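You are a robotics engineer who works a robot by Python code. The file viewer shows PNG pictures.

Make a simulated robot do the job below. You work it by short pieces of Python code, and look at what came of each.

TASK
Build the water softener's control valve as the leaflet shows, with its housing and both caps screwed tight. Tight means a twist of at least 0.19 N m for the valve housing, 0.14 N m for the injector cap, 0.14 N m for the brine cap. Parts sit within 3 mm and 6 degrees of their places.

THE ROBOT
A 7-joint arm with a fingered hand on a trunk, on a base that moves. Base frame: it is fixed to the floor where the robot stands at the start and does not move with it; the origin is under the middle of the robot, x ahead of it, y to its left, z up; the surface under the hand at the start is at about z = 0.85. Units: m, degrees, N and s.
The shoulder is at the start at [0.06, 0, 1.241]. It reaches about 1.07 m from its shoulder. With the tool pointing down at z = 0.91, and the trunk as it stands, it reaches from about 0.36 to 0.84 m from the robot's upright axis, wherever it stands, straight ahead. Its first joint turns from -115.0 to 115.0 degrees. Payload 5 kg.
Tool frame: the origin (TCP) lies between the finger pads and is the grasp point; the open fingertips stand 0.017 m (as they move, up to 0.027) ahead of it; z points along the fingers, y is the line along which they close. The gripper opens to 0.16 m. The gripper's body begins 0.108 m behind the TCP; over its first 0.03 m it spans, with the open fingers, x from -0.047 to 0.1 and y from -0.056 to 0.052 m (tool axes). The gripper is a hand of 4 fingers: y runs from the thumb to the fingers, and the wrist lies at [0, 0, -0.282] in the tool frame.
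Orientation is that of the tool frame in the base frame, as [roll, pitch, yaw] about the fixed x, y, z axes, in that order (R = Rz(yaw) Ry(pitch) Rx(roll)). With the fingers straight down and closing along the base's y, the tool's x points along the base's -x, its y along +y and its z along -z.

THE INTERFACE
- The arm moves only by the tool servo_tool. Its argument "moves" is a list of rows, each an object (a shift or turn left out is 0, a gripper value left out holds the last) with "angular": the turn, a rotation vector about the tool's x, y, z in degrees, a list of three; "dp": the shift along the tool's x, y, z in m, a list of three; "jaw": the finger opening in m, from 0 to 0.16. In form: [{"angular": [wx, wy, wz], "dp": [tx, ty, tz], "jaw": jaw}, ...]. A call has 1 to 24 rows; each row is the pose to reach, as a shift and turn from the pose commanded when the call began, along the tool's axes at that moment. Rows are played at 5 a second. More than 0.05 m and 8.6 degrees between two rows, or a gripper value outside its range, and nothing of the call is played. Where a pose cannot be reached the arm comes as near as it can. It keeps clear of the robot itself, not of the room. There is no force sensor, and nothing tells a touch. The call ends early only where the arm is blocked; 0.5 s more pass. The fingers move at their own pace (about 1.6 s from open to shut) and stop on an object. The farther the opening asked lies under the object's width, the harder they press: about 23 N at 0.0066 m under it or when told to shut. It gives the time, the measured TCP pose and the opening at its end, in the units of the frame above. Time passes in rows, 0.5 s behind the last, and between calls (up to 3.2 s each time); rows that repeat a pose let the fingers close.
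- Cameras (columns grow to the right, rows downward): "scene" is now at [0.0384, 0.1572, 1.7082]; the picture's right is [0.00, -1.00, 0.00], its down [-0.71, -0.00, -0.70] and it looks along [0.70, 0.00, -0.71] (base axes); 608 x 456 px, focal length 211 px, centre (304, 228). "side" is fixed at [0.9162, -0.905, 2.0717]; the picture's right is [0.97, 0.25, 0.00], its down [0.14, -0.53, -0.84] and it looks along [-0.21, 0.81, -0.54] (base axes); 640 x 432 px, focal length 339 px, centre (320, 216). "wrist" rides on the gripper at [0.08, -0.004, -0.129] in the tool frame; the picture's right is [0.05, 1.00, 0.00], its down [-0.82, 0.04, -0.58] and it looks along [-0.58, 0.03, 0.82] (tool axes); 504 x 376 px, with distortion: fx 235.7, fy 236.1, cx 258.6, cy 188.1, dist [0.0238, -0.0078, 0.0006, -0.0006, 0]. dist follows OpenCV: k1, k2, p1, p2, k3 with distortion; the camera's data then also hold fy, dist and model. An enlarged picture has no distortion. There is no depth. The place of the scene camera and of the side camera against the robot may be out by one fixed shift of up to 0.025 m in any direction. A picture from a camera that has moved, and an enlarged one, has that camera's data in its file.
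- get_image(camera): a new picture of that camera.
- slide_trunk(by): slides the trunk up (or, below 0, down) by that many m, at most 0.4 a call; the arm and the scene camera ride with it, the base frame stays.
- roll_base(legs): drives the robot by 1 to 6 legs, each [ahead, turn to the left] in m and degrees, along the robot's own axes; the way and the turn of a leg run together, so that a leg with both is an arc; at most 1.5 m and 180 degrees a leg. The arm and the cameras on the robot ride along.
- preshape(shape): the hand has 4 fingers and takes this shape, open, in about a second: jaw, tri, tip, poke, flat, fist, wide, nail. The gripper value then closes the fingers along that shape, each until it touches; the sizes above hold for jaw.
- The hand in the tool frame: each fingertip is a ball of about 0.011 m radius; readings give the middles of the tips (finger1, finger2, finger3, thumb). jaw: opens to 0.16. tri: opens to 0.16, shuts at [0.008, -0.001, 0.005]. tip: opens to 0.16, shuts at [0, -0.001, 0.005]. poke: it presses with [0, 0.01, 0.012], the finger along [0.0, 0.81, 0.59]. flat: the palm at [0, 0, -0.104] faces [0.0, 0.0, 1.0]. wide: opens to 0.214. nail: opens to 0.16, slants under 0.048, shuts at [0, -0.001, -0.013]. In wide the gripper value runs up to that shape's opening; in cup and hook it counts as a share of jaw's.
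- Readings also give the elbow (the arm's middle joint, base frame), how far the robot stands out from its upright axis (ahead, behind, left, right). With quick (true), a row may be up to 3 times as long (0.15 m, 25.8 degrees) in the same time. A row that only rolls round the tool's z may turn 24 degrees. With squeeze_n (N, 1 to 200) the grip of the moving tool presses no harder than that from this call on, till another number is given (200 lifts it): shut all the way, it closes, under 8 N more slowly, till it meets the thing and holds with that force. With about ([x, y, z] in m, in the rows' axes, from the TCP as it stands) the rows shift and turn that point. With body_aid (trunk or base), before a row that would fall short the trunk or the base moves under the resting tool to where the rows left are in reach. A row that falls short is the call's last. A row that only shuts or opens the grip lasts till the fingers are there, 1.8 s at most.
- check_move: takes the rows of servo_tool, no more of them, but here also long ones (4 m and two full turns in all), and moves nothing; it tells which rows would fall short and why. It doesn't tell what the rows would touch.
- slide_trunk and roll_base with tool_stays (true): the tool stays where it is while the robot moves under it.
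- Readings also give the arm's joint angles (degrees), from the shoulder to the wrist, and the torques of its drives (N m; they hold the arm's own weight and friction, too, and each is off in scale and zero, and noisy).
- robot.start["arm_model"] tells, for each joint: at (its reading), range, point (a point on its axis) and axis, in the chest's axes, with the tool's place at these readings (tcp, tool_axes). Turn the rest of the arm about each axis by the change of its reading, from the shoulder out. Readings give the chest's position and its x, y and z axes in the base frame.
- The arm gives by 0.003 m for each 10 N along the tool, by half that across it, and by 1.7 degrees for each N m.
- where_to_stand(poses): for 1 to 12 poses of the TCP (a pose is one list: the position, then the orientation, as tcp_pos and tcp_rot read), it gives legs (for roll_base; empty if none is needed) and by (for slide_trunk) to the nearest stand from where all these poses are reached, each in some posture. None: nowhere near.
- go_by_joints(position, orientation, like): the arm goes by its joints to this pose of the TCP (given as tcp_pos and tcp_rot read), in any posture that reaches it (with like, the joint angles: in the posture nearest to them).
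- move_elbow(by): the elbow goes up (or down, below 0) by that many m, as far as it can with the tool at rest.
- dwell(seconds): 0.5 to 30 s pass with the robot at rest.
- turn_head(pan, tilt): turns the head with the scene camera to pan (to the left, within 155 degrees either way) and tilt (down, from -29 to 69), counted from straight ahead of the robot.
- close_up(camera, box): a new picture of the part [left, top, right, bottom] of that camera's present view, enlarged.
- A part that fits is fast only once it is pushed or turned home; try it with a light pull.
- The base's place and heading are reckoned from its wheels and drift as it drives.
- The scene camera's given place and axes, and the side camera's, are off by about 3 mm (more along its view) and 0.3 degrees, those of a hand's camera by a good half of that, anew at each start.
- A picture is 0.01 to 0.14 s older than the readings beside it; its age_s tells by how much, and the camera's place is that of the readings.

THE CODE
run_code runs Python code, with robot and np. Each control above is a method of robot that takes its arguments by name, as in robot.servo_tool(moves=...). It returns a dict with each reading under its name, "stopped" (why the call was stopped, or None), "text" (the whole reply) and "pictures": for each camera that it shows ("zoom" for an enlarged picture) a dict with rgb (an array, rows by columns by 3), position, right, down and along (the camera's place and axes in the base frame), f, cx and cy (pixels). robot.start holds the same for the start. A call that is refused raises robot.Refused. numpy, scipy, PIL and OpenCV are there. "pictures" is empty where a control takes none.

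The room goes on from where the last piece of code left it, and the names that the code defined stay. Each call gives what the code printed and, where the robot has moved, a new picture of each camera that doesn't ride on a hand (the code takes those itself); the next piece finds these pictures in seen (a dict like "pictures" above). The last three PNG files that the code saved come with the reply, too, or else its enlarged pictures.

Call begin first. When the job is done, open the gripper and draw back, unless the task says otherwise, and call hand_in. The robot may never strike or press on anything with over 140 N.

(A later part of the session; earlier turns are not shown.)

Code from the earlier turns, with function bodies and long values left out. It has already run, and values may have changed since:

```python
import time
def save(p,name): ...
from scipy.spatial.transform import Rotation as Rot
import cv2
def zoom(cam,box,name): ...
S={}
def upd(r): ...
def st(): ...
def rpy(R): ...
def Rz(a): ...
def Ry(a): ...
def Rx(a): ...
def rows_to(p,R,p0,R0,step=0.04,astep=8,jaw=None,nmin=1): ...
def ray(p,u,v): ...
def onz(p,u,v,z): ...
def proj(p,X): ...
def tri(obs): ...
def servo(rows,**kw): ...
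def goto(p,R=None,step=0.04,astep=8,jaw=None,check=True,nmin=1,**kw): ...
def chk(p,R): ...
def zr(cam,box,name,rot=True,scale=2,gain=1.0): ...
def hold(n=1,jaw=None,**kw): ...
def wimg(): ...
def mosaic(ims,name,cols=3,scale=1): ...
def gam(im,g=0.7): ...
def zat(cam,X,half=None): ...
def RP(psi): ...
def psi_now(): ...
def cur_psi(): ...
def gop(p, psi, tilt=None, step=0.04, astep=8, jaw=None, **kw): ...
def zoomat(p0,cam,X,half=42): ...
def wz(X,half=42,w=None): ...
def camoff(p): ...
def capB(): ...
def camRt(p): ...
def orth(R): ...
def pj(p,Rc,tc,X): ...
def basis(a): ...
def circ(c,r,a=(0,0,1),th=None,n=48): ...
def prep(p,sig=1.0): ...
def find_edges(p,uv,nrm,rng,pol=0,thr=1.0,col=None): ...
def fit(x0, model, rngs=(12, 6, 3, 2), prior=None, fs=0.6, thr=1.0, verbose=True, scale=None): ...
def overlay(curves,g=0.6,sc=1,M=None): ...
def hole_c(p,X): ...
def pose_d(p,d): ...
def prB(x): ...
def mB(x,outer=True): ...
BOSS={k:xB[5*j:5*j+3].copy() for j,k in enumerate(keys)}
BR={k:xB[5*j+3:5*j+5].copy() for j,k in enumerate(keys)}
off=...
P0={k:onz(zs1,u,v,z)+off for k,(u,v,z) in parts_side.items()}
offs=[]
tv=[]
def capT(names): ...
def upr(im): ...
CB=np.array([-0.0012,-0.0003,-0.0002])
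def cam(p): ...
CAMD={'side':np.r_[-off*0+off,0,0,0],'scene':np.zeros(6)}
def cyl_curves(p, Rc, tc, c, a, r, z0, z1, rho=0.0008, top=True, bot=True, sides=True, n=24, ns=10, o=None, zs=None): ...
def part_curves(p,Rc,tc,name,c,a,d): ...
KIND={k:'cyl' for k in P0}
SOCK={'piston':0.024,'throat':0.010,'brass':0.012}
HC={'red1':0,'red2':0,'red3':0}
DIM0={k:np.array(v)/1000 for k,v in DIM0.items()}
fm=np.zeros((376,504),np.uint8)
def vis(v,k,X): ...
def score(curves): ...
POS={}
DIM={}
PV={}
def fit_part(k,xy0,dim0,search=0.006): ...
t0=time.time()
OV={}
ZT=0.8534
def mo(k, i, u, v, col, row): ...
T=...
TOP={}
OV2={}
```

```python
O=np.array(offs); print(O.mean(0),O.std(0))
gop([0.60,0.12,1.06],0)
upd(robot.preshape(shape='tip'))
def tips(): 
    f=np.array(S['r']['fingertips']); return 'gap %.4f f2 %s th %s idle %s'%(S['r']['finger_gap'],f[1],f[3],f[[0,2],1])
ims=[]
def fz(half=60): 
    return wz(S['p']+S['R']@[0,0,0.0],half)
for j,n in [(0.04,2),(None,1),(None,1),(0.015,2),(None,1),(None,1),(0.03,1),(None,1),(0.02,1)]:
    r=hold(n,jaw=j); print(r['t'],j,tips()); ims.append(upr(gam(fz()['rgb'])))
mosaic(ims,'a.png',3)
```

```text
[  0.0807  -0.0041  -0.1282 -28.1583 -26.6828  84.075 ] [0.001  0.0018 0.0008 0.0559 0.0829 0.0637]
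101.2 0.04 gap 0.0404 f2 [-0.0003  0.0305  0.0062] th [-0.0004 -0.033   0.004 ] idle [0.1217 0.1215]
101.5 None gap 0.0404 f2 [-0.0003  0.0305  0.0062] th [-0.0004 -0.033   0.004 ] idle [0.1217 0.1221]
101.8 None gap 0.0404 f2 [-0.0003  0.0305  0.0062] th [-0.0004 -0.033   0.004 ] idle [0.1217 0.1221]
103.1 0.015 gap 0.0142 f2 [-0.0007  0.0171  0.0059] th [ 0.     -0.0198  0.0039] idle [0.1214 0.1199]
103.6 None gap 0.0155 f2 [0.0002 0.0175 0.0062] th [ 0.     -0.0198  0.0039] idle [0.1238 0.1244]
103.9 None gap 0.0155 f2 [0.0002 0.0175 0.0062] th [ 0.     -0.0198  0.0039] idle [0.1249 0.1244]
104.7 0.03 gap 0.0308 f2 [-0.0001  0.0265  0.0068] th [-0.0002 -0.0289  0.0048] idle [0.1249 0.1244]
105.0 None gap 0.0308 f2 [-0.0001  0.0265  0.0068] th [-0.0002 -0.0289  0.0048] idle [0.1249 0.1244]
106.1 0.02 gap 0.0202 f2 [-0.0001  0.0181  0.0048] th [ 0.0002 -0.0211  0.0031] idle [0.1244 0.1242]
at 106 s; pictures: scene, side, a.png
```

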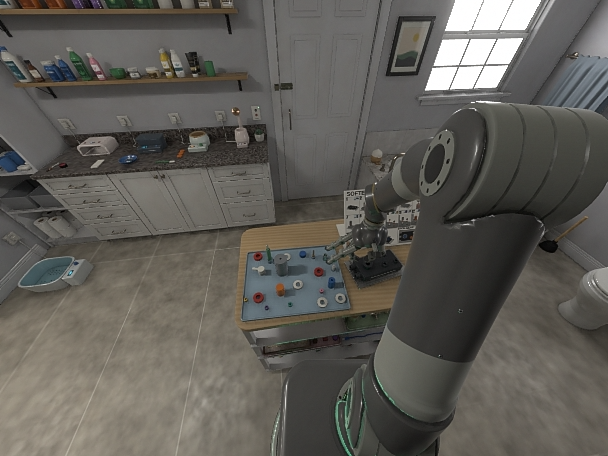

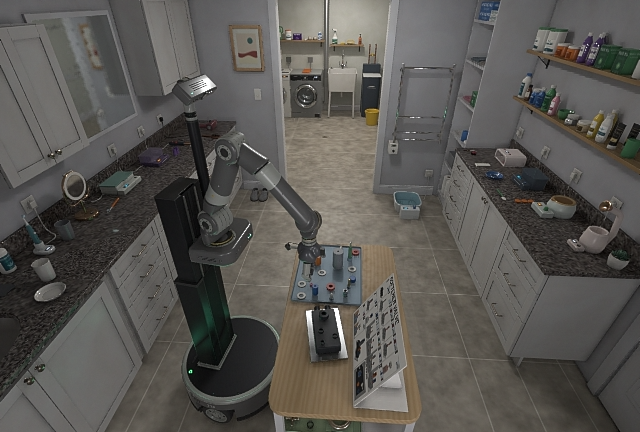

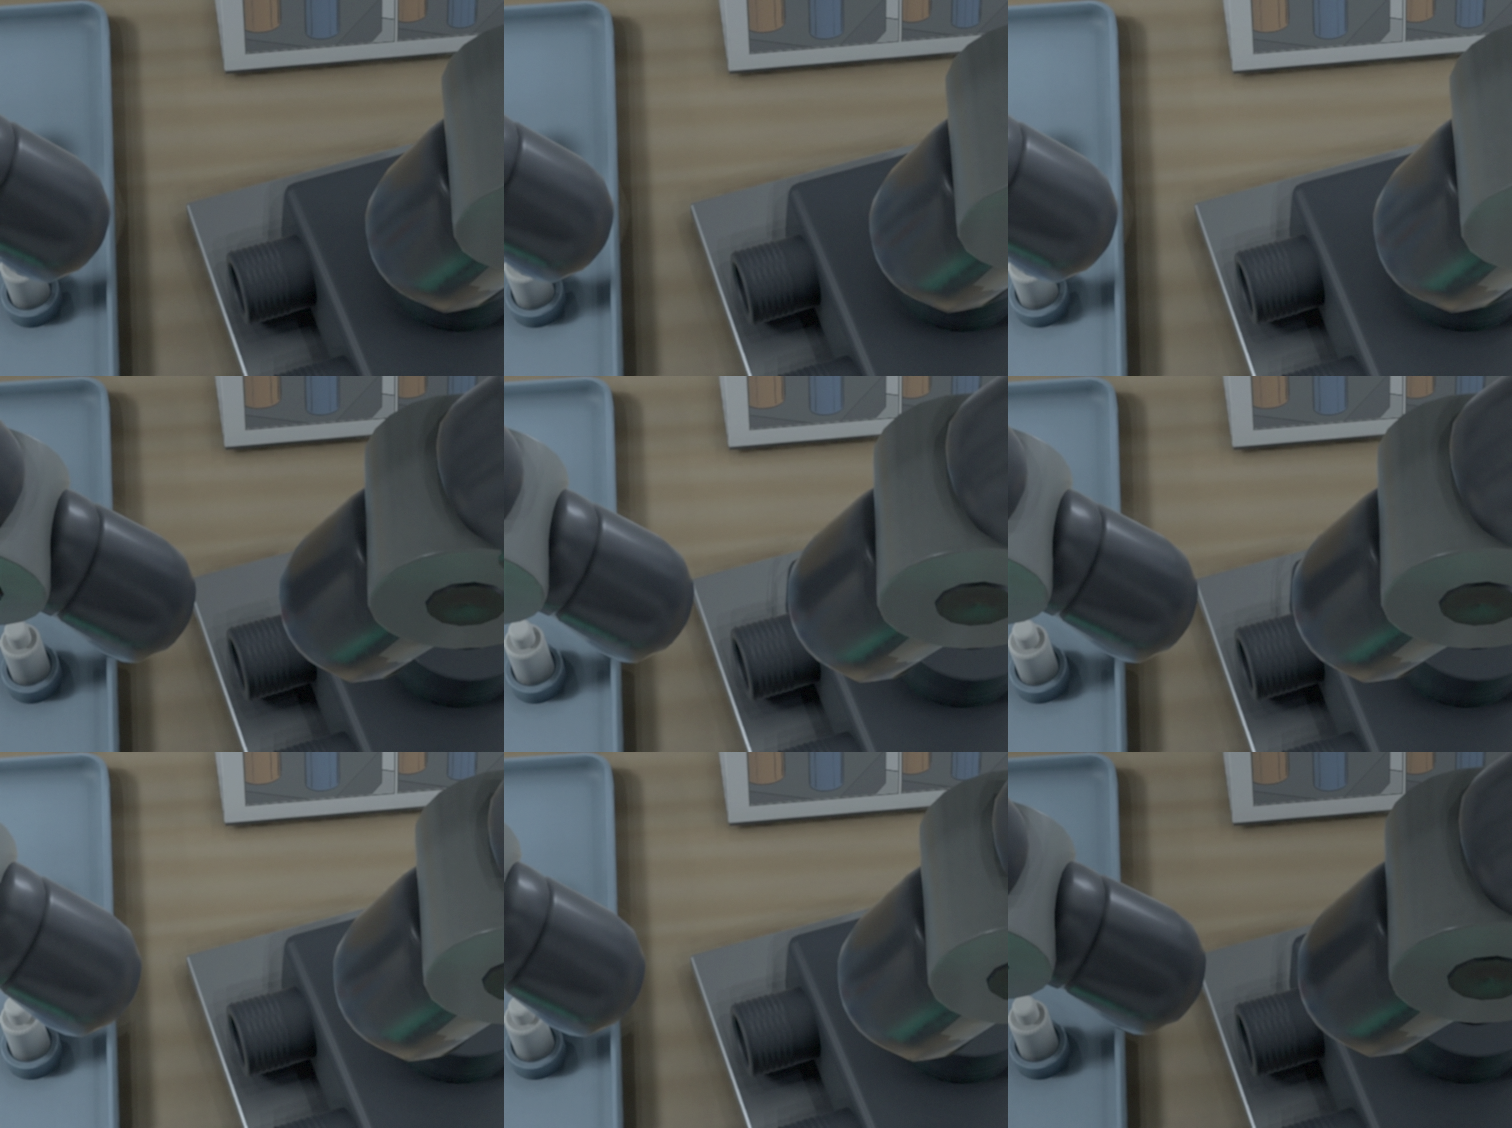

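```python
CO_t=np.array([0.0806,-0.0041,-0.1282]); CO_R=Rot.from_rotvec([-28.16,-26.70,84.03],degrees=True).as_matrix()
CO_R=CO_R@Rot.from_rotvec(CB).as_matrix()
def tool_from_cam(p):
    Rc,tc=cam(p); Rt=Rc@CO_R.T; return tc-Rt@CO_t,Rt
def sph_curve(p,Rc,tc,c,r,ref,a0,a1,n=24):
    v=c-tc; D=np.linalg.norm(v); v/=D; e1=ref-v*(ref@v); e1/=np.linalg.norm(e1); e2=np.cross(v,e1)
    th=np.radians(np.linspace(a0,a1,n)); rr=r*np.sqrt(1-(r/D)**2); cc=c-v*r*r/D
    return (p,Rc,tc,cc+rr*(np.cos(th)[:,None]*e1+np.sin(th)[:,None]*e2),-np.sin(th)[:,None]*e1+np.cos(th)[:,None]*e2,{})
def fit_tips(p,f2,th,ang=((-75,40),(-45,70))):
    def m(x): return [sph_curve(p,CO_R,CO_t,x[0:3],x[3],np.array([0,-1.,0]),*ang[0]),sph_curve(p,CO_R,CO_t,x[4:7],x[7],np.array([0,1.,0]),*ang[1])]
    x0=np.r_[f2,0.0102,th,0.0122]
    x=fit(x0,m,rngs=(10,6,3),prior=lambda x:(x-x0)/np.array([.002,.002,.0003,.001]*2),scale=1e-3,verbose=False)
    return x,overlay(m(x),M=S['M'])[0]
gop([0.58,-0.12,1.0],0)
ims=[]
for j in [0.03,0.02,0.012]:
    hold(3,jaw=j); hold(2); p=fz(66); f=np.array(S['r']['fingertips'])
    x,im=fit_tips(p,np.r_[0,f[1,1],0.006],np.r_[0,f[3,1],0.004]); print(tips()); print('   ',x*1000, 'gap',(x[1]-x[3]-x[5]-x[7])*1000,'mid',(x[1]-x[3]+x[5]+x[7])*500); ims.append(upr(im))
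mosaic(ims,'a.png',3)
```

```text
gap 0.0310 f2 [-0.0001  0.0248  0.0059] th [ 0.0002 -0.028   0.0039] idle [0.1251 0.1224]
    [ -0.205   25.0014   5.9979   9.9595   0.2102 -27.8389   3.9995  12.6714] gap 30.209435726358638 mid -0.06281998722412838
gap 0.0201 f2 [-0.0004  0.021   0.0065] th [-0.0004 -0.0213  0.0041] idle [0.1233 0.1238]
    [  0.3848  21.1008   6.0023  10.5516   0.0987 -22.0565   3.9953  12.6361] gap 19.969645301562505 mid 0.564385301317573
gap 0.0122 f2 [0.0003 0.0168 0.0061] th [ 0.0006 -0.0174  0.0038] idle [0.1246 0.1238]
    [  0.2829  17.0113   6.0001  10.6141   0.2036 -18.2983   3.9974  12.576 ] gap 12.119463288676657 mid 0.3374181992818245
at 113 s; pictures: scene, side, a.png
```

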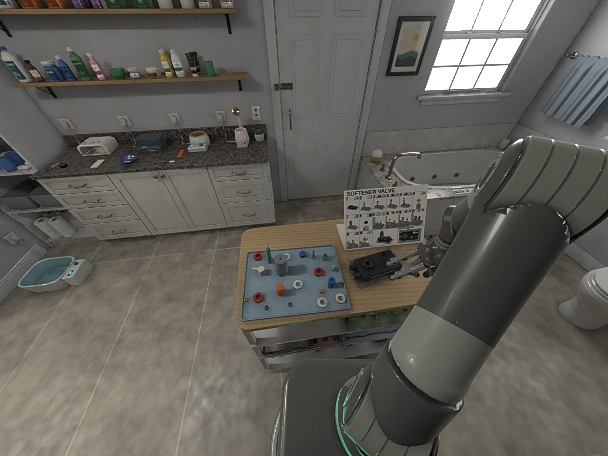

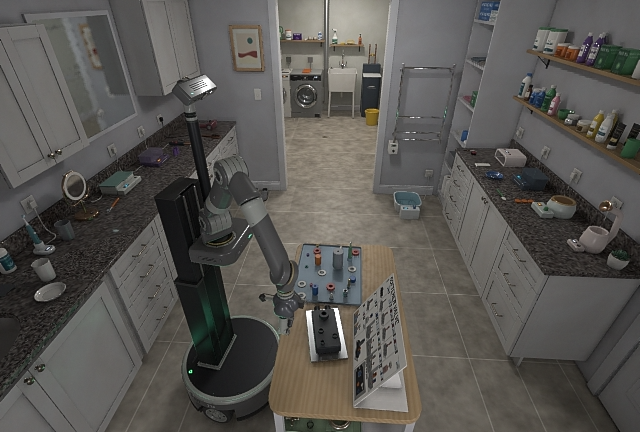

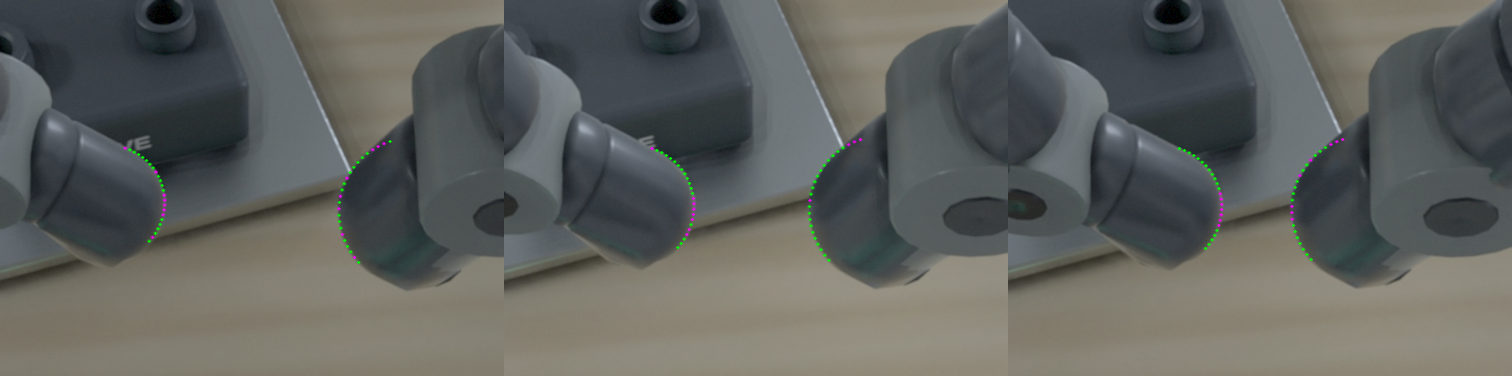

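```python
for k in ['w1','w2','w3','w4']: POS[k][2]=ZT
WD=np.array([0.02133,0.003,0.01034]); WH=0.0081
for k in ['w1','w2','w3','w4']: DIM[k]=np.array([0.02133,WH,0.01034]); KIND[k]='seal'
for k in ['red1','red2','red3']: DIM[k]=np.array([0.02127,0.0143,0.01032])
_pc=part_curves
def part_curves(p,Rc,tc,name,c,a,d):
    a=np.asarray(a,float)
    if KIND[name]=='seal':
        out=cyl_curves(p,Rc,tc,c,a,d[0],d[1]-0.003,d[1],sides=False)
        P,T=circ(c+a*(d[1]-0.0008),d[2],a,n=32); v=tc-c; near=((P-c)@(v-a*(v@a)))>0
        out.append((p,Rc,tc,P,T,{'pol':1,'mask':near})); return out
    return _pc(p,Rc,tc,name,c,a,d)
side0=robot.get_image(camera='side')['pictures']['side']
def sz(X,half=53.4):
    return zoomat(side0,'side',np.array(X)-off,half)
pb=sz(BOSS['inj']); pt=sz([0.62,0.38,0.87])
def boss_curves(p,Rc,tc,k,outer=True):
    P,T=circ(BOSS[k],BR[k][0]); out=[(p,Rc,tc,P,T,{'pol':1})]
    if outer: P,T=circ(BOSS[k]+[0,0,0.0007],BR[k][1]); out.append((p,Rc,tc,P,T,{'w':0.5}))
    return out
def mS(x):
    out=[]
    Rc,tc=pose_d(pb,x)
    for k in BOSS: out+=boss_curves(pb,Rc,tc,k)
    for k in ['w1','w2','w3','w4','red1','red2','red3','orange','bluecap','knob','piston','house']: out+=part_curves(pt,Rc,tc,k,POS[k],(0,0,1),DIM[k])
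    return out
x0=np.r_[off,0,0,0]
xs=fit(x0,mS,rngs=(6,4,2,2),prior=lambda x:(x-x0)/np.r_[.02,.02,.02,.02,.02,.02],scale=1e-3); print(xs,S['sd'])
CAMD['side']=xs
mosaic(overlay(mS(xs),sc=2,M=S['M']),'a.png',1)
```

```text
fit: n 1140 of 1420 med|r| 0.44 inl 0.84
[-0.0016 -0.0229 -0.0128  0.0066  0.0003  0.0007] [0.0009 0.0004 0.0015 0.0007 0.0005 0.0006]
at 113 s; pictures: a.png
```

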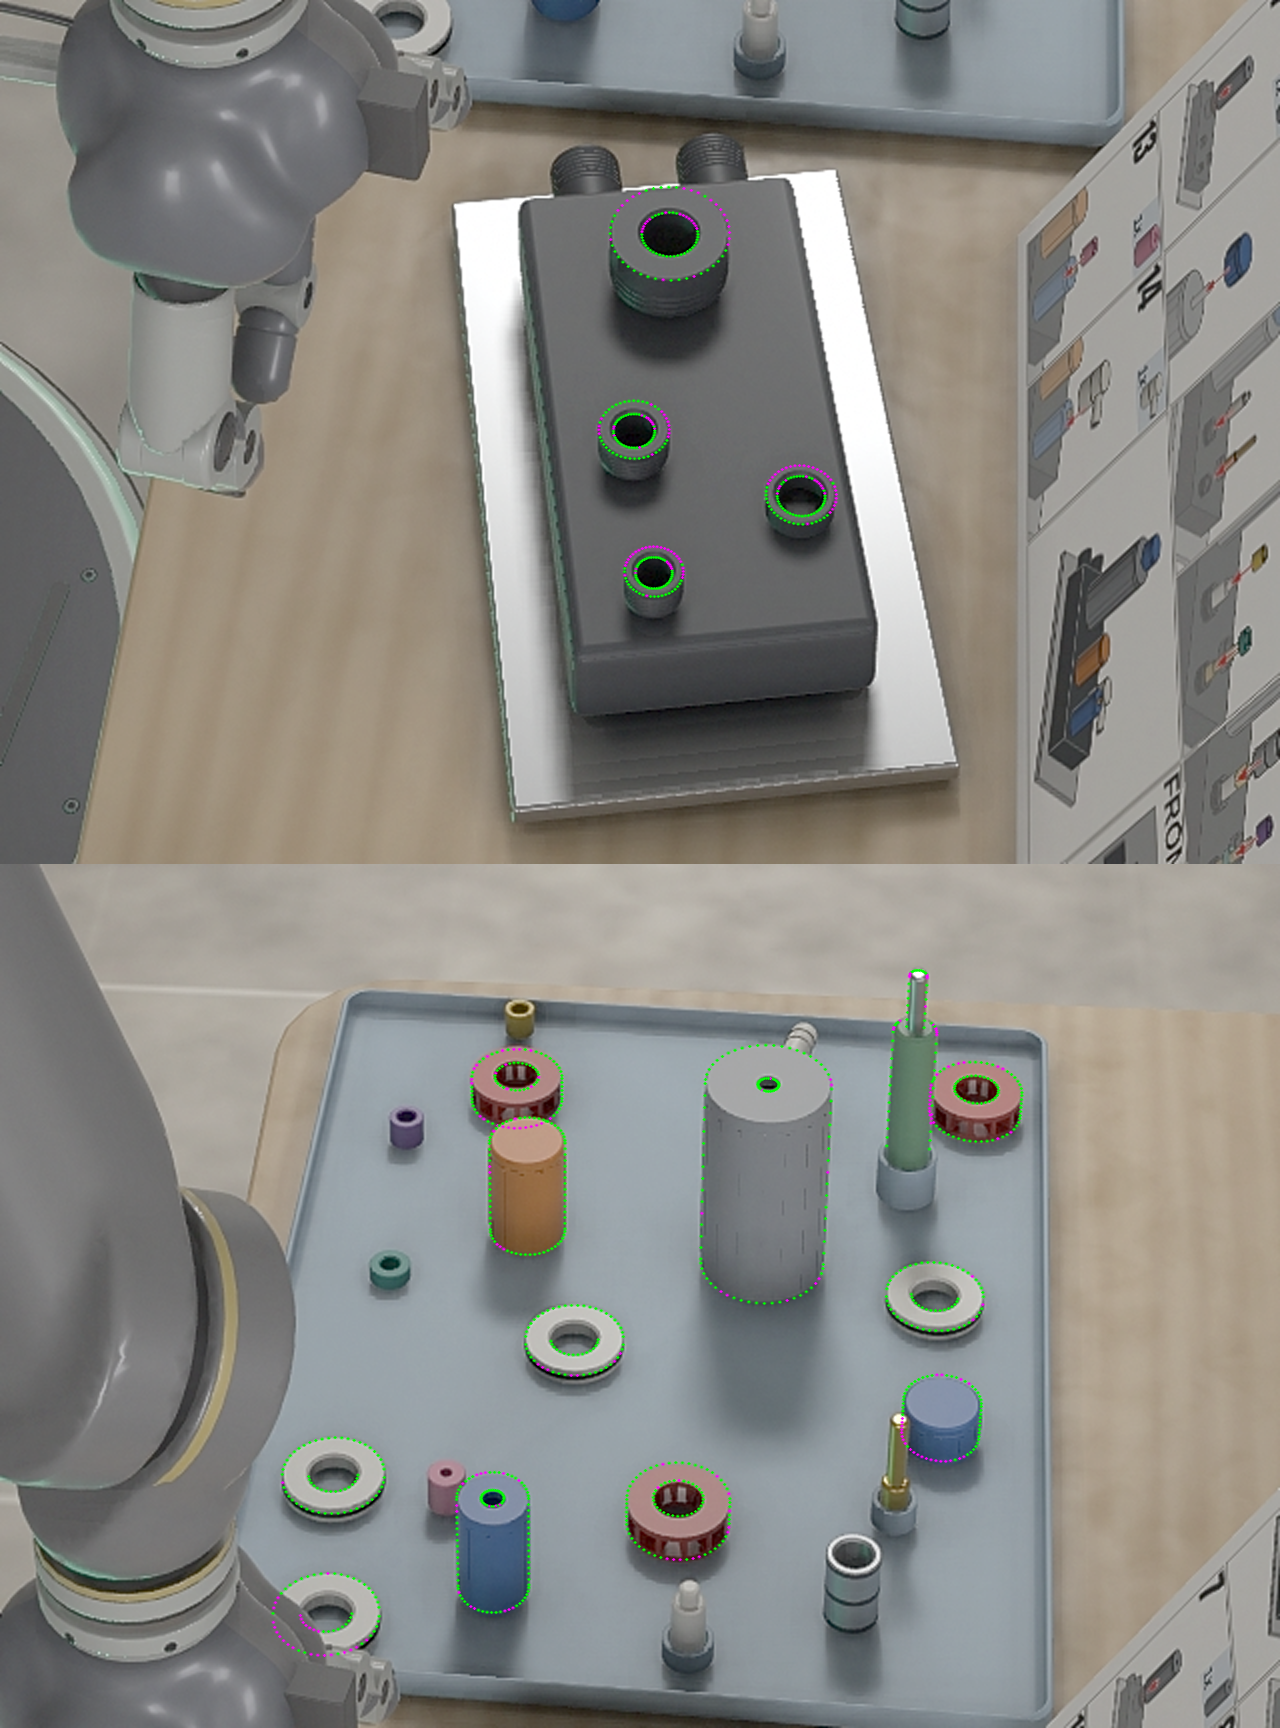

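```python
def side_pt(p,u,v,z):
    Rc,tc=cam(p); d=Rc@np.array([(u-p['cx'])/p['f'],(v-p['cy'])/p['f'],1]); return tc+d*(z-tc[2])/d[2]
for n,p,u,v,z in [('body',pb,520/2,200/2,0.895),('body',pb,790/2,179/2,0.895),('body',pb,876/2,622/2,0.895),('body',pb,572/2,652/2,0.895),('leaf',pb,1018/2,238/2,0.852),('leaf',pb,1022/2,860/2,0.852),
  ('tray',pt,342/2,(990-864)/2,0.865),('tray',pt,1048/2,(1034-864)/2,0.865),('tray',pt,1050/2,(1708-864)/2,0.865),('tray',pb,470/2,84/2,0.865),('tray',pb,1122/2,120/2,0.865)]: print(n,side_pt(p,u,v,z))
# tray rim and leaflet top by triangulation
print(tri([(tv[4]['full'],1330-1008,226),(tv[2]['full'],377,88)]))
```

```text
body [0.6182 0.0711 0.895 ]
body [0.7131 0.1059 0.895 ]
body [ 0.7821 -0.0745  0.895 ]
body [ 0.687  -0.1109  0.895 ]
leaf [0.796  0.1371 0.852 ]
leaf [ 0.8413 -0.1198  0.852 ]
tray [0.4246 0.57   0.865 ]
tray [0.7619 0.6207 0.865 ]
tray [0.8261 0.1968 0.865 ]
tray [0.5756 0.1487 0.865 ]
tray [0.8266 0.1938 0.865 ]
(array([0.7551, 0.6231, 0.8701]), [array([ 0.1, -0.2]), array([0.2, 0.2])])
at 113 s; pictures: none, as the robot has not moved
```

```python
def wpt(o,z): return side_pt(o[0],o[1],o[2],z)
L=[mo('yel',4,143,40,0,0),mo('yel',4,127,320,0,0),mo('yel',2,920,288,2,0),mo('yel',2,1350,243,2,0),mo('yel',1,1612,20,3,0),mo('yel',1,1688,330,3,0)]
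for z in [0.862,0.865,0.868,0.871]:
    Q=np.array([wpt(o,z) for o in L]); c=np.polyfit(Q[:,0],Q[:,1],1); print(z,c,np.std(Q[:,1]-np.polyval(c,Q[:,0])), np.polyval(c,0.5134))
L2=[mo('throat',7,265,30,0,0),mo('throat',7,382,330,0,0),mo('throat',8,900,108,1,0),mo('throat',8,742,330,1,0),mo('screen',3,1420,424,3,1),mo('screen',3,1750,400,3,1)]
for z in [0.862,0.865,0.868,0.871]:
    Q=np.array([wpt(o,z) for o in L2]); c=np.polyfit(Q[:,0],Q[:,1],1); print(z,c,np.std(Q[:,1]-np.polyval(c,Q[:,0])), np.polyval(c,0.68))
for z in [0.865]:
    print([wpt(o,z) for o in [mo('knob',7,5,767,0,2),mo('knob',7,450,735,0,2),mo('knob',8,570,680,1,2),mo('knob',8,905,850,1,2)]])
    print([onz(tv[5]['full'],u,v-376,z) for u,v in [(5,494),(330,461)]],[onz(tv[6]['full'],u-504,v-376,z) for u,v in [(660,506),(900,478)]])
```

```text
0.862 [0.1517 0.5091] 0.0006591994112239578 0.5869852002028788
0.865 [0.1527 0.5083] 0.0012572156667700783 0.5866649992672067
0.868 [0.1538 0.5074] 0.0019893187105477217 0.586343304840161
0.871 [0.155  0.5064] 0.0027501810726844223 0.5860198362721821
0.862 [0.1725 0.0521] 0.0013264420868347089 0.16942587168071555
0.865 [0.1833 0.0459] 0.0021677250098444335 0.17055641009414857
0.868 [0.1945 0.0395] 0.0032357145859901494 0.1717030356140404
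0.871 [0.2059 0.0329] 0.004362955010771084 0.17286694861321575
[array([0.7892, 0.4183, 0.865 ]), array([0.8096, 0.2909, 0.865 ]), array([0.7834, 0.4326, 0.865 ]), array([0.8082, 0.3077, 0.865 ])]
[array([0.4818, 0.2019, 0.865 ]), array([0.4285, 0.5554, 0.865 ])] [array([0.4911, 0.1615, 0.865 ]), array([0.4454, 0.4283, 0.865 ])]
at 113 s; pictures: none, as the robot has not moved
```

```python
def lerp(g,g0,a,g1,b): return np.array(a)+(np.array(b)-np.array(a))*(g-g0)/(g1-g0)
def hand_spheres(shape,g):
    mm=1e-3; g=g*1000; ch=[]
    if shape=='nail' and g<48:
        f=[(g/2+10.3,-12.5,12),(g/2+40,-20,11.5),(lerp(g,14,66,43,76),-60,13),(40,-110,14)]
        t=[(-g/2-12.5,-14,13.5),(-g/2-40,-19,14),(lerp(g,14,-68,43,-78),-60,15.5),(-42,-110,16)]
    else:
        f=[(g/2+10.3,6,11),(g/2+33,-11,11.5),(lerp(g,14,59,44,70),-53,13),(40,-110,14)]
        t=[(-g/2-12.5,4,12.8),(-g/2-25,-15.5,14),(lerp(g,14,-61,44,-70),-53,15.5),(-42,-110,16)]
    idle=[(125,-13,11.5),(112,-37,12),(82,-73,13.5),(40,-110,14)]
    ch=[('f2',0,f),('th',0,t)]
    for n,x in (('f1',30),('f3',-30)):
        if shape=='jaw' or (shape=='tri' and n=='f1'): ch.append((n,x,f))
        else: ch.append((n,x,idle))
    out=[];lab=[]
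    for n,x,c in ch:
        c=np.array(c,float)
        for i in range(3):
            for s in np.linspace(0,1,6)[:-1]: 
                q=c[i]*(1-s)+c[i+1]*s; out.append([x,q[0],q[1],q[2]+(2 if i>0 else 0)]); lab.append(n+str(i))
    for x in(-25,0,25):
        for y in(-30,0,30): out.append([x,y,-130,26]); lab.append('palm')
    out.append([86,-4,-136,22]); lab.append('cam'); out.append([65,-4,-150,20]); lab.append('cam')
    return np.array(out)*mm,lab
ONTRAY=set(POS)
TOWER={k:[(BR[k][1],BOSS[k][2]+0.001)] for k in BOSS}   # (radius, top) of what stands on each boss
def dcyl(C,c,r,z0,z1):
    dr=np.hypot(C[:,0]-c[0],C[:,1]-c[1])-r; dz=np.maximum(C[:,2]-z1,z0-C[:,2])
    return np.where((dr>0)&(dz>0),np.hypot(dr,dz),np.maximum(dr,dz))
def dseg(C,a,b):
    a=np.array(a);b=np.array(b); t=np.clip((C-a)@(b-a)/((b-a)@(b-a)),0,1); return np.linalg.norm(C-a-t[:,None]*(b-a),axis=1)
TC=np.array([[0.4255,0.5736,0.859],[0.760,0.6244,0.859],[0.8275,0.1915,0.859],[0.492,0.1406,0.859]])
bu=np.array([0.069,-0.181,0]);bu/=np.linalg.norm(bu); bv=np.array([-bu[1],bu[0],0]); bc=np.array([0.700,-0.002,0.87])
ln=np.array([0.8413-0.796,-0.1198-0.1371,0]); ln/=np.linalg.norm(ln); lnn=np.array([ln[1],-ln[0],0]); lnn=lnn*np.cos(np.radians(18))+np.array([0,0,np.sin(np.radians(18))])
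def clear(p,R,shape,g,skip=(),n=3,floor=False):
    H,lab=hand_spheres(shape,g); C=p+H[:,:3]@R.T; r=H[:,3]; D={}
    for k in ONTRAY:
        if k in skip: continue
        d=DIM[k]; D[k]=dcyl(C,POS[k],d[0]+(0.003 if KIND[k]=='pin' else 0),0.85,ZT+d[1])
        if KIND[k]=='pin': D[k]=np.minimum(D[k],dcyl(C,POS[k],d[2],0.85,ZT+d[3]))
        if k=='elbow': D[k]=np.minimum(D[k],dseg(C,POS[k]+[0,0,0.027],POS[k]+[-0.002,0.04,0.027])-0.007)
    for k in SOCK:
        if k not in ONTRAY and k not in skip: D['sock'+k]=dcyl(C,SOCKP[k],DIM[k][0]+0.004,0.85,ZT+SOCK[k])
    D['rim']=np.min([dseg(C,TC[i],TC[(i+1)%4])-0.003 for i in range(4)],0)
    for k in TOWER:
        if k not in skip: D['T'+k]=np.min([dcyl(C,BOSS[k],rr,0.85,zz) for rr,zz in TOWER[k]],0)
    q=np.maximum(np.abs(np.stack([(C-bc)@bu,(C-bc)@bv,C[:,2]-0.87],1))-[0.098,0.051,0.025],0); D['body']=np.linalg.norm(q,axis=1)
    D['leaf']=np.where((C[:,1]<0.18)&(C[:,2]<1.2),(C-[0.796,0.1371,0.852])@lnn,1)
    if floor: D['floor']=C[:,2]-ZT
    res=sorted([(float(np.min(d-r)),k,lab[int(np.argmin(d-r))]) for k,d in D.items()])
    return [(round(a*1000),b,c) for a,b,c in res[:n]]
SOCKP={k:POS[k].copy() for k in SOCK}
print(lnn)
for psi in range(-270,91,30): print(psi,clear(np.r_[POS['piston'][:2],0.94],RP(psi),'tip',0.04,skip=['piston']))
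```

```text
[-0.9366 -0.1652  0.309 ]
-270 [(23, 'house', 'f21'), (43, 'elbow', 'f20'), (48, 'orange', 'f10')]
-240 [(-4, 'house', 'f21'), (46, 'orange', 'f30'), (51, 'elbow', 'f20')]
-210 [(-9, 'house', 'f21'), (57, 'red2', 'th0'), (63, 'elbow', 'f20')]
-180 [(13, 'house', 'f21'), (56, 'elbow', 'th0'), (57, 'red2', 'th0')]
-150 [(40, 'house', 'f20'), (45, 'elbow', 'th0'), (62, 'red2', 'th0')]
-120 [(40, 'elbow', 'th0'), (44, 'house', 'th0'), (70, 'red2', 'th0')]
-90 [(21, 'house', 'th1'), (42, 'elbow', 'th0'), (68, 'red2', 'f20')]
-60 [(-1, 'house', 'th1'), (50, 'elbow', 'th0'), (61, 'red2', 'f20')]
-30 [(-5, 'house', 'th1'), (57, 'red2', 'f20'), (63, 'elbow', 'th0')]
0 [(13, 'house', 'th1'), (56, 'elbow', 'f20'), (58, 'red2', 'f20')]
30 [(37, 'house', 'th1'), (46, 'elbow', 'f20'), (62, 'red2', 'f20')]
60 [(41, 'elbow', 'f20'), (45, 'house', 'f20'), (70, 'red2', 'f20')]
90 [(23, 'house', 'f21'), (43, 'elbow', 'f20'), (48, 'orange', 'f10')]
at 113 s; pictures: none, as the robot has not moved
```

```python
def look():
    w=wimg(); w['cam']='wrist'; S['w']=w; S['w_t']=S['r']['t']; S['p'],S['R']=tool_from_cam(w); return w
def perr(p,R): return (np.array(p)-S['p'])*1000, Rot.from_matrix(R@S['R'].T).as_rotvec(degrees=True)
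def rel(d=(0,0,0),w=(0,0,0),step=0.01,astep=4,about=None,jaw=None,pad=1,**kw):
    # shift d and turn w (deg), both along the base axes, from the commanded pose
    dp=S['R'].T@np.array(d,float); wv=S['R'].T@np.array(w,float)
    n=max(1,int(np.ceil(max(np.linalg.norm(dp)/step,np.linalg.norm(wv)/astep)-1e-6)))
    assert n+pad<=24
    rows=[{'dp':(dp*i/n).tolist(),'angular':(wv*i/n).tolist()} for i in list(range(1,n+1))+[n]*pad]
    if jaw is not None:
        for r_ in rows: r_['jaw']=jaw
    if about is not None: kw['about']=[float(a) for a in about]
    r=servo(rows,**kw); look(); return r
def move(p,psi,tilt=None,step=0.03,astep=7,fine=True,**kw):
    look(); r=gop(p,psi,tilt,step,astep,**kw); hold(1); look()
    R=RP(psi) if tilt is None else tilt@RP(psi)
    if fine and not r['stopped']:
        e,w=perr(p,R)
        if np.linalg.norm(e)>0.7 or np.linalg.norm(w)>0.25: rel(e/1000,w)
    e,w=perr(p,R); print('at',S['p'],'err',np.round(e,1),np.round(w,2),'q',S['r']['joint angles'])
    return r
def axis_of(t): 
    a=np.array([t[0],t[1],1.]); return a/np.linalg.norm(a)
def locate(k,c0,pics,a0=(0,0),sig=(0.002,0.002,0.0005),sigt=1e-4,rngs=(16,9,4,2),dim=None,piv=0.0,sigr=None,verbose=True):
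    # pose of part k (base point c, tilt) in the base frame; piv: height on the axis at which the prior holds
    cams=[cam(p) for p in pics]; d=np.array(DIM[k] if dim is None else dim)
    x0=np.r_[np.array(c0)+piv*axis_of(a0),a0,0]
    def dd(x):
        e=d.copy(); e[0]+=x[5]; return e
    def m(x):
        a=axis_of(x[3:5]); return sum([part_curves(p,Rc,tc,k,x[:3]-piv*a,a,dd(x)) for p,(Rc,tc) in zip(pics,cams)],[])
    sg=np.r_[sig,sigt,sigt,sigr or 0.00005]
    x=fit(x0,m,rngs=rngs,prior=lambda x:(x-x0)/sg,scale=np.r_[1e-3,1e-3,1e-3,1e-2,1e-2,1e-4],verbose=False)
    a=axis_of(x[3:5]); c=x[:3]-piv*a; S['ov']=overlay(m(x),M=S['M'])
    if verbose: print(k,'c',c,'tilt',np.round(np.degrees(x[3:5]),2),'dr %.2f'%(x[5]*1000),'q',np.round(S['q'],2),'sd',np.round(S['sd'][:3]*1000,2),np.round(np.degrees(S['sd'][3:5]),2))
    return c,a
def intool(X): return S['R'].T@(np.array(X)-S['p'])
def show(ims,name='a.png',cols=3,scale=1): mosaic(ims,name,cols,scale)
def ovs(pics): return [upr(o) if p.get('cam')=='wrist' else o for o,p in zip(S['ov'],pics)]
hold(1,jaw=0.042)
gop([0.58,0.1,1.08],0)
move(np.r_[POS['piston'][:2],1.07],30)
move(np.r_[POS['piston'][:2],1.0],30)
pics=[wz(POS['piston']+[0,0,0.06],60),wz(POS['piston']+[0,0,0.115],50)]
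c,a=locate('piston',POS['piston'],pics,sigt=0.01,piv=0.01)
print(intool(c+a*0.082)); show(ovs(pics))
```

```text
at [0.7164 0.504  1.0715] err [-1.9 -1.2 -1.5] [0.02 0.14 0.16] q [-17.8, 42.5, 16.2, 76.8, -32.8, 73.4, -102.7]
at [0.7152 0.5019 1.0004] err [-0.7  0.9 -0.4] [-0.5   0.12  0.31] q [-17.4, 47.4, 16.1, 79.3, -31.4, 64.4, -98.8]
piston c [0.7144 0.5027 0.8537] tilt [-0.13  0.02] dr 0.03 q [0.63 0.44 0.83] sd [0.35 0.24 0.45] [0.2  0.14]
[0.0008 0.0008 0.0647]
at 122 s; pictures: scene, side, a.png
```

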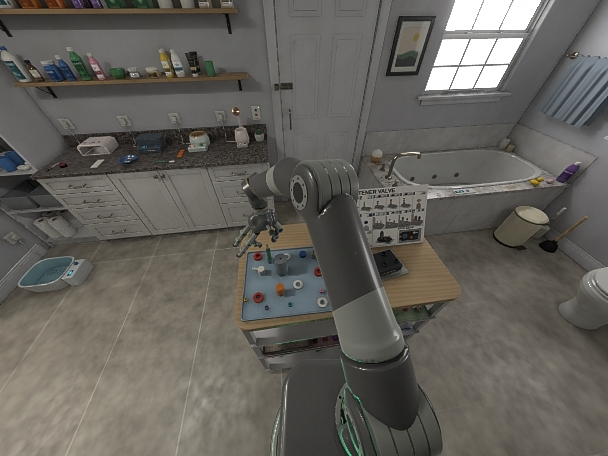

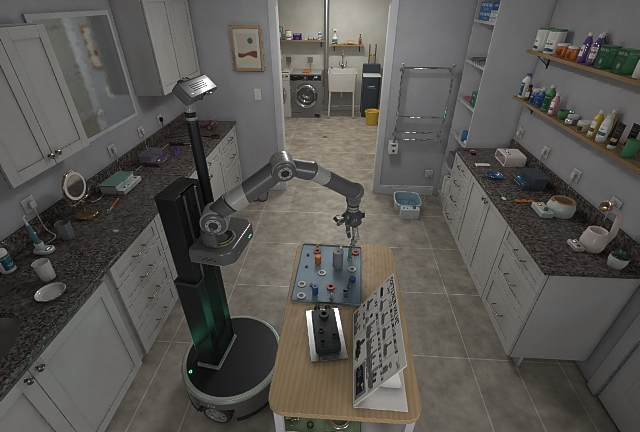

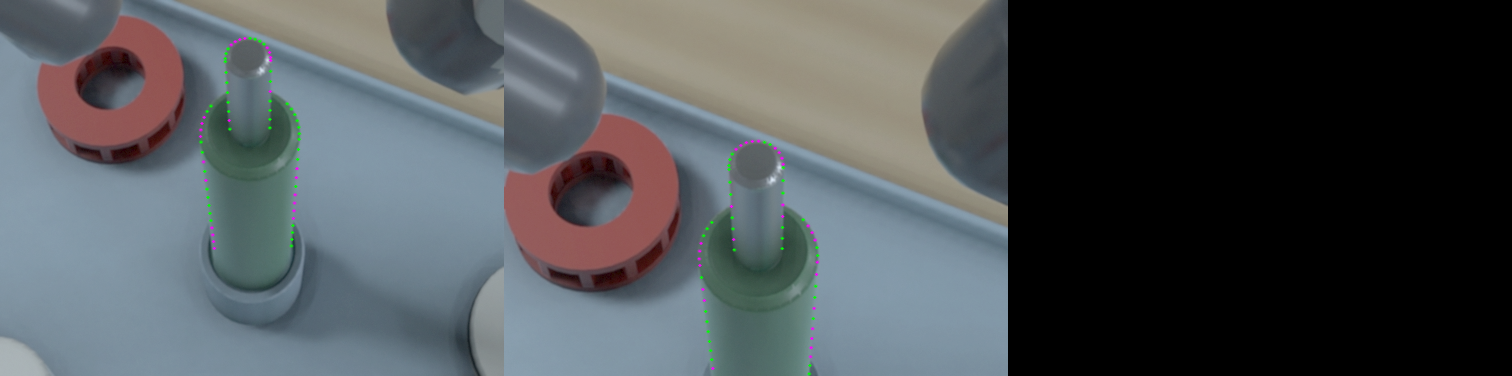

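```python
def vis_p():
    pics=[wz(POS['red2']+[0,0,0.01],42)]
    c,a=locate('red2',POS['red2'],pics,sig=(0.003,0.003,0.003),sigr=1e-6,rngs=(10,5,2),verbose=False)
    return S['p']-(c-POS['red2'])
rel([0,0,0.01]); rel([0.01,0,0])
p0=S['p'].copy(); v0=vis_p(); R0=S['R'].copy(); cum=np.zeros(3)
for d in [(1,0,0),(1,0,0),(-1,0,0),(-1,0,0),(-1,0,0),(0,1,0),(0,1,0),(0,-1,0),(0,-1,0),(0,0,-3),(0,0,-3),(0,0,3),(0,0,0)]:
    r=rel(np.array(d)/1000); cum+=d
    print(cum,'cam',np.round((S['p']-p0)*1000,1),'vis',np.round((vis_p()-v0)*1000,1),'tcp',np.round((np.array(r['tcp_pos'])-p0)*1000,1),'rot',np.round(Rot.from_matrix(S['R']@R0.T).as_rotvec(degrees=True),2),r['t'])
```

```text
[1. 0. 0.] cam [ 1.9 -0.8 -1.4] vis [ 1.3  0.6 -0.8] tcp [3.  0.  0.1] rot [-0.09 -0.06 -0.07] 123.7
[2. 0. 0.] cam [3.3 0.6 0.1] vis [ 2.4  0.9 -0.9] tcp [ 2.1 -0.6 -0.3] rot [-0.09 -0.07 -0.02] 124.1
[1. 0. 0.] cam [ 1.9 -0.1 -0.4] vis [ 0.8  0.8 -1.3] tcp [ 1.6 -0.6  0.1] rot [-0.01 -0.08 -0.04] 124.7
[0. 0. 0.] cam [ 0.2 -0.6  0.3] vis [-0.1  0.1  0. ] tcp [ 0.6 -1.4  0.5] rot [-0.07 -0.08 -0.05] 125.2
[-1.  0.  0.] cam [-0.2 -0.8 -1. ] vis [-1.1  0.4 -0.5] tcp [ 0.1 -1.2  0.5] rot [-0.03 -0.14 -0.11] 125.7
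[-1.  1.  0.] cam [-1.4  1.2 -1.4] vis [-1.   1.8 -0.8] tcp [ 0.6  0.3 -0.2] rot [-0.1  -0.08 -0.11] 126.2
[-1.  2.  0.] cam [-0.6  0.8 -1. ] vis [-1.6  2.  -0.8] tcp [-1.  -0.3  0.2] rot [-0.09 -0.05 -0.09] 126.8
[-1.  1.  0.] cam [-1.   1.4 -1.2] vis [-1.1  1.3 -1.4] tcp [-0.4 -0.7 -1.1] rot [-0.08  0.06 -0.07] 127.3
[-1.  0.  0.] cam [-1.  -0.6  0.1] vis [-1.1  0.5 -0.2] tcp [-0.1 -1.  -0.3] rot [-0.11 -0.02 -0.08] 127.8
[-1.  0. -3.] cam [-0.2 -1.3 -3.3] vis [-1.3  0.8 -3.6] tcp [-1.2 -1.2 -4.6] rot [-0.15 -0.04 -0.19] 128.3
[-1.  0. -6.] cam [-0.7  0.4 -6. ] vis [-1.3  0.9 -7.1] tcp [ 0.1 -1.1 -7.4] rot [-0.12 -0.06 -0.07] 128.8
[-1.  0. -3.] cam [-1.8  1.  -3.3] vis [-1.5  1.  -3.6] tcp [-0.9 -0.4 -2.7] rot [-0.06 -0.17 -0.13] 129.3
[-1.  0. -3.] cam [-1.8  1.  -3.7] vis [-1.5  1.  -3.9] tcp [-0.9 -0.4 -3. ] rot [-0.07 -0.14 -0.13] 129.8
at 130 s; pictures: scene, side, 400_zoom.png, 403_zoom.png, 406_zoom.png
```

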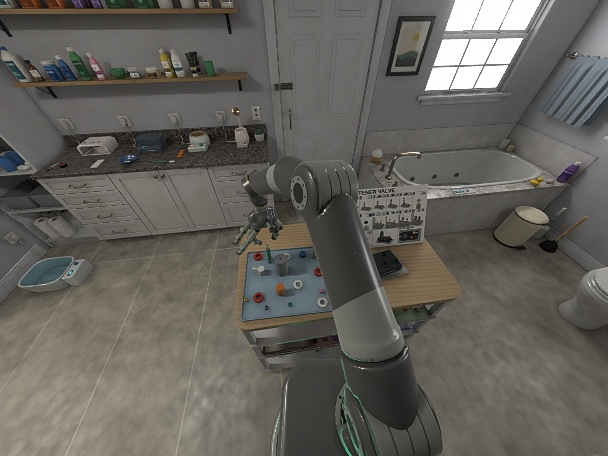

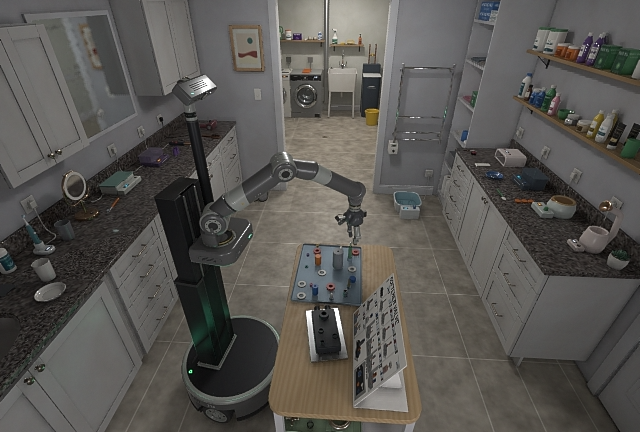

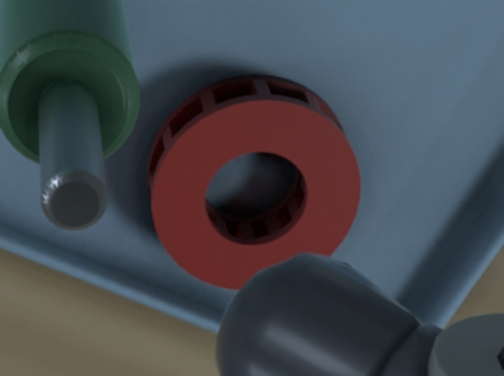

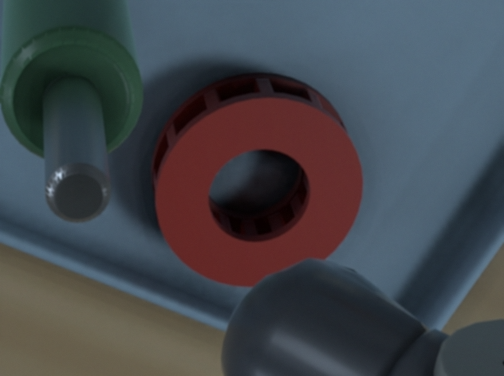

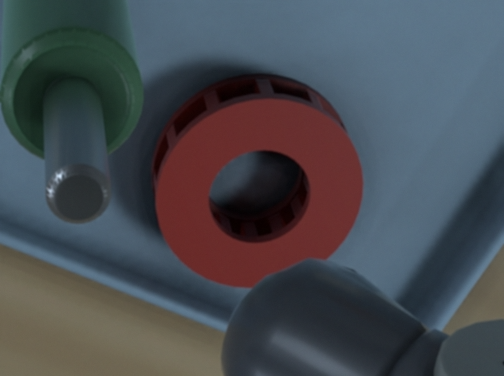

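```python
def level(psi):
    return Rot.from_matrix(RP(psi)@S['R'].T).as_rotvec(degrees=True)
def pis_pics(c,a): return [wz(c+a*0.035,70),wz(c+a*0.10,70)]
e=np.r_[POS['piston'][:2],0.975]-S['p']; rel(e,level(30))
pics=pis_pics(POS['piston'],np.array([0,0,1.]))
c,a=locate('piston',POS['piston'],pics,sigt=0.005,piv=0.01,sig=(0.002,0.002,0.001)); g=c+a*0.0865; print(intool(g))
rel(g-S['p'],level(30))
pics=pis_pics(POS['piston'],np.array([0,0,1.]))
c,a=locate('piston',POS['piston'],pics,sigt=0.005,piv=0.01,sig=(0.002,0.002,0.001)); g=c+a*0.0815; print(intool(g),level(30))
show(ovs(pics)+[upr(gam(S['w']['rgb']))])
```

```text
piston c [0.7146 0.5034 0.8548] tilt [ 0.04 -0.05] dr 0.02 q [0.75 0.55 0.78] sd [0.42 0.27 0.63] [0.2  0.14]
[0.0007 0.0012 0.0353]
piston c [0.7154 0.5034 0.8538] tilt [-0.17 -0.2 ] dr 0.06 q [0.71 0.41 0.83] sd [0.32 0.22 0.45] [0.19 0.13]
[-0.0012 -0.0003  0.0027] [ 0.1243 -0.468  -0.3326]
at 132 s; pictures: scene, side, a.png
```

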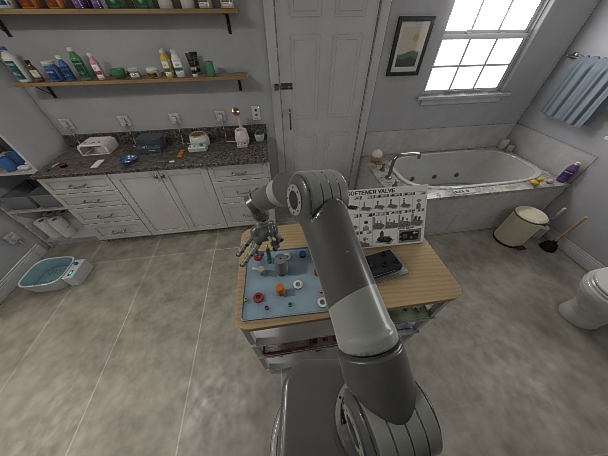

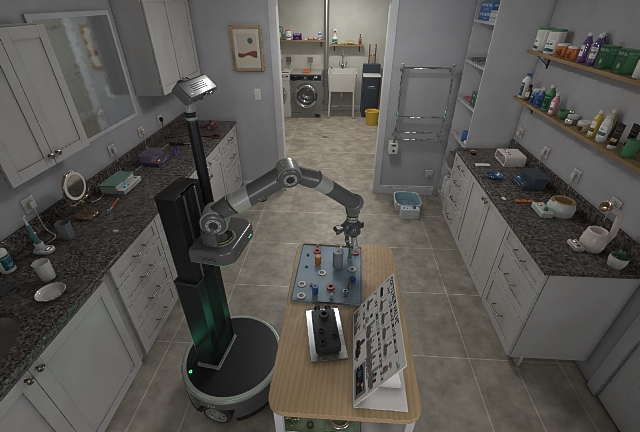

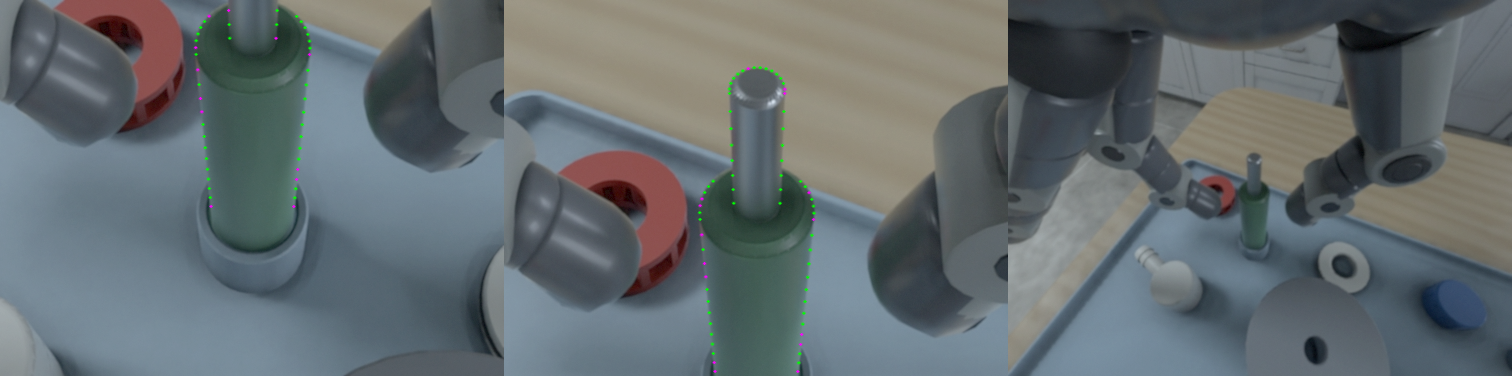

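```python
def meas_p():
    pics=pis_pics(POS['piston'],np.array([0,0,1.]))
    c,a=locate('piston',POS['piston'],pics,sigt=0.003,piv=0.01,sig=(0.002,0.002,0.001),verbose=False); g=c+a*0.0815; print(S['r']['t'],np.round(intool(g)*1000,2),level(30),S['r']['joint angles'],S['r']['chest position']); return g
hold(5); look(); g=meas_p()
rel(g+[0,0,0.005]-S['p'],level(30),pad=3); g=meas_p()
hold(5); look(); g=meas_p()
save({'rgb':np.zeros((8,8,3),np.uint8)},'a.png')
```

```text
133.5 [-1.09 -0.33  2.99] [ 0.1186 -0.4712 -0.3211] [-18.0, 53.0, 15.5, 79.0, -31.7, 59.2, -96.3] [0.0907, 0.175, 1.2413]
134.4 [-0.22  0.09  6.03] [ 0.0509 -0.0296  0.2274] [-18.2, 52.5, 15.3, 79.3, -31.6, 58.8, -95.6] [0.0906, 0.175, 1.2413]
135.5 [-0.22  0.16  6.11] [ 0.0509 -0.0296  0.2274] [-18.2, 52.5, 15.3, 79.3, -31.6, 58.8, -95.6] [0.0907, 0.175, 1.2413]
at 136 s; pictures: scene, side, a.png
```

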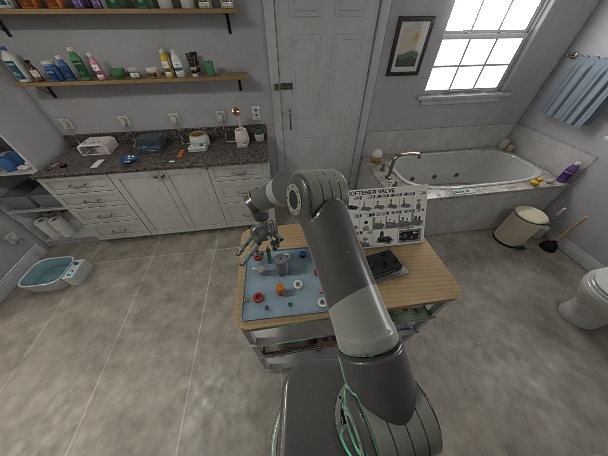

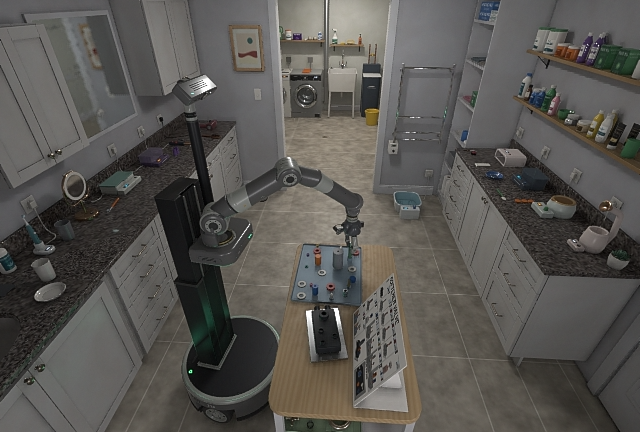

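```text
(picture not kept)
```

```python
hold(2,jaw=0.028); print(tips())
hold(3,jaw=0.0,squeeze_n=6); print(S['r']['t'],tips())
hold(3); print(tips())
hold(3,jaw=0.0,squeeze_n=12); print(tips())
look()
pics=pis_pics(POS['piston'],np.array([0,0,1.]))
c,a=locate('piston',POS['piston'],pics,sigt=0.02,piv=0.01,sig=(0.002,0.002,0.001)); print(intool(c+a*0.0815),S['R'].T@a)
show(ovs(pics)+[upr(gam(S['w']['rgb']))])
```

```text
gap 0.0278 f2 [0.0009 0.0253 0.0071] th [-0.0007 -0.0269  0.0038] idle [0.1244 0.1246]
138.7 gap 0.0139 f2 [0.     0.0177 0.0077] th [-0.0006 -0.0195  0.0039] idle [0.1059 0.1062]
gap 0.0139 f2 [0.     0.0177 0.0077] th [-0.0006 -0.0195  0.0039] idle [0.0956 0.0999]
gap 0.0143 f2 [-0.0003  0.0181  0.0052] th [-0.0006 -0.0195  0.0039] idle [0.0943 0.0953]
piston c [0.7152 0.5027 0.8549] tilt [-0.86  0.34] dr 0.05 q [0.67 0.38 0.87] sd [0.33 0.24 0.53] [0.25 0.19]
[0.0003 0.0006 0.0051] [ 0.0111  0.0128 -0.9999]
at 141 s; pictures: scene, side, a.png
```

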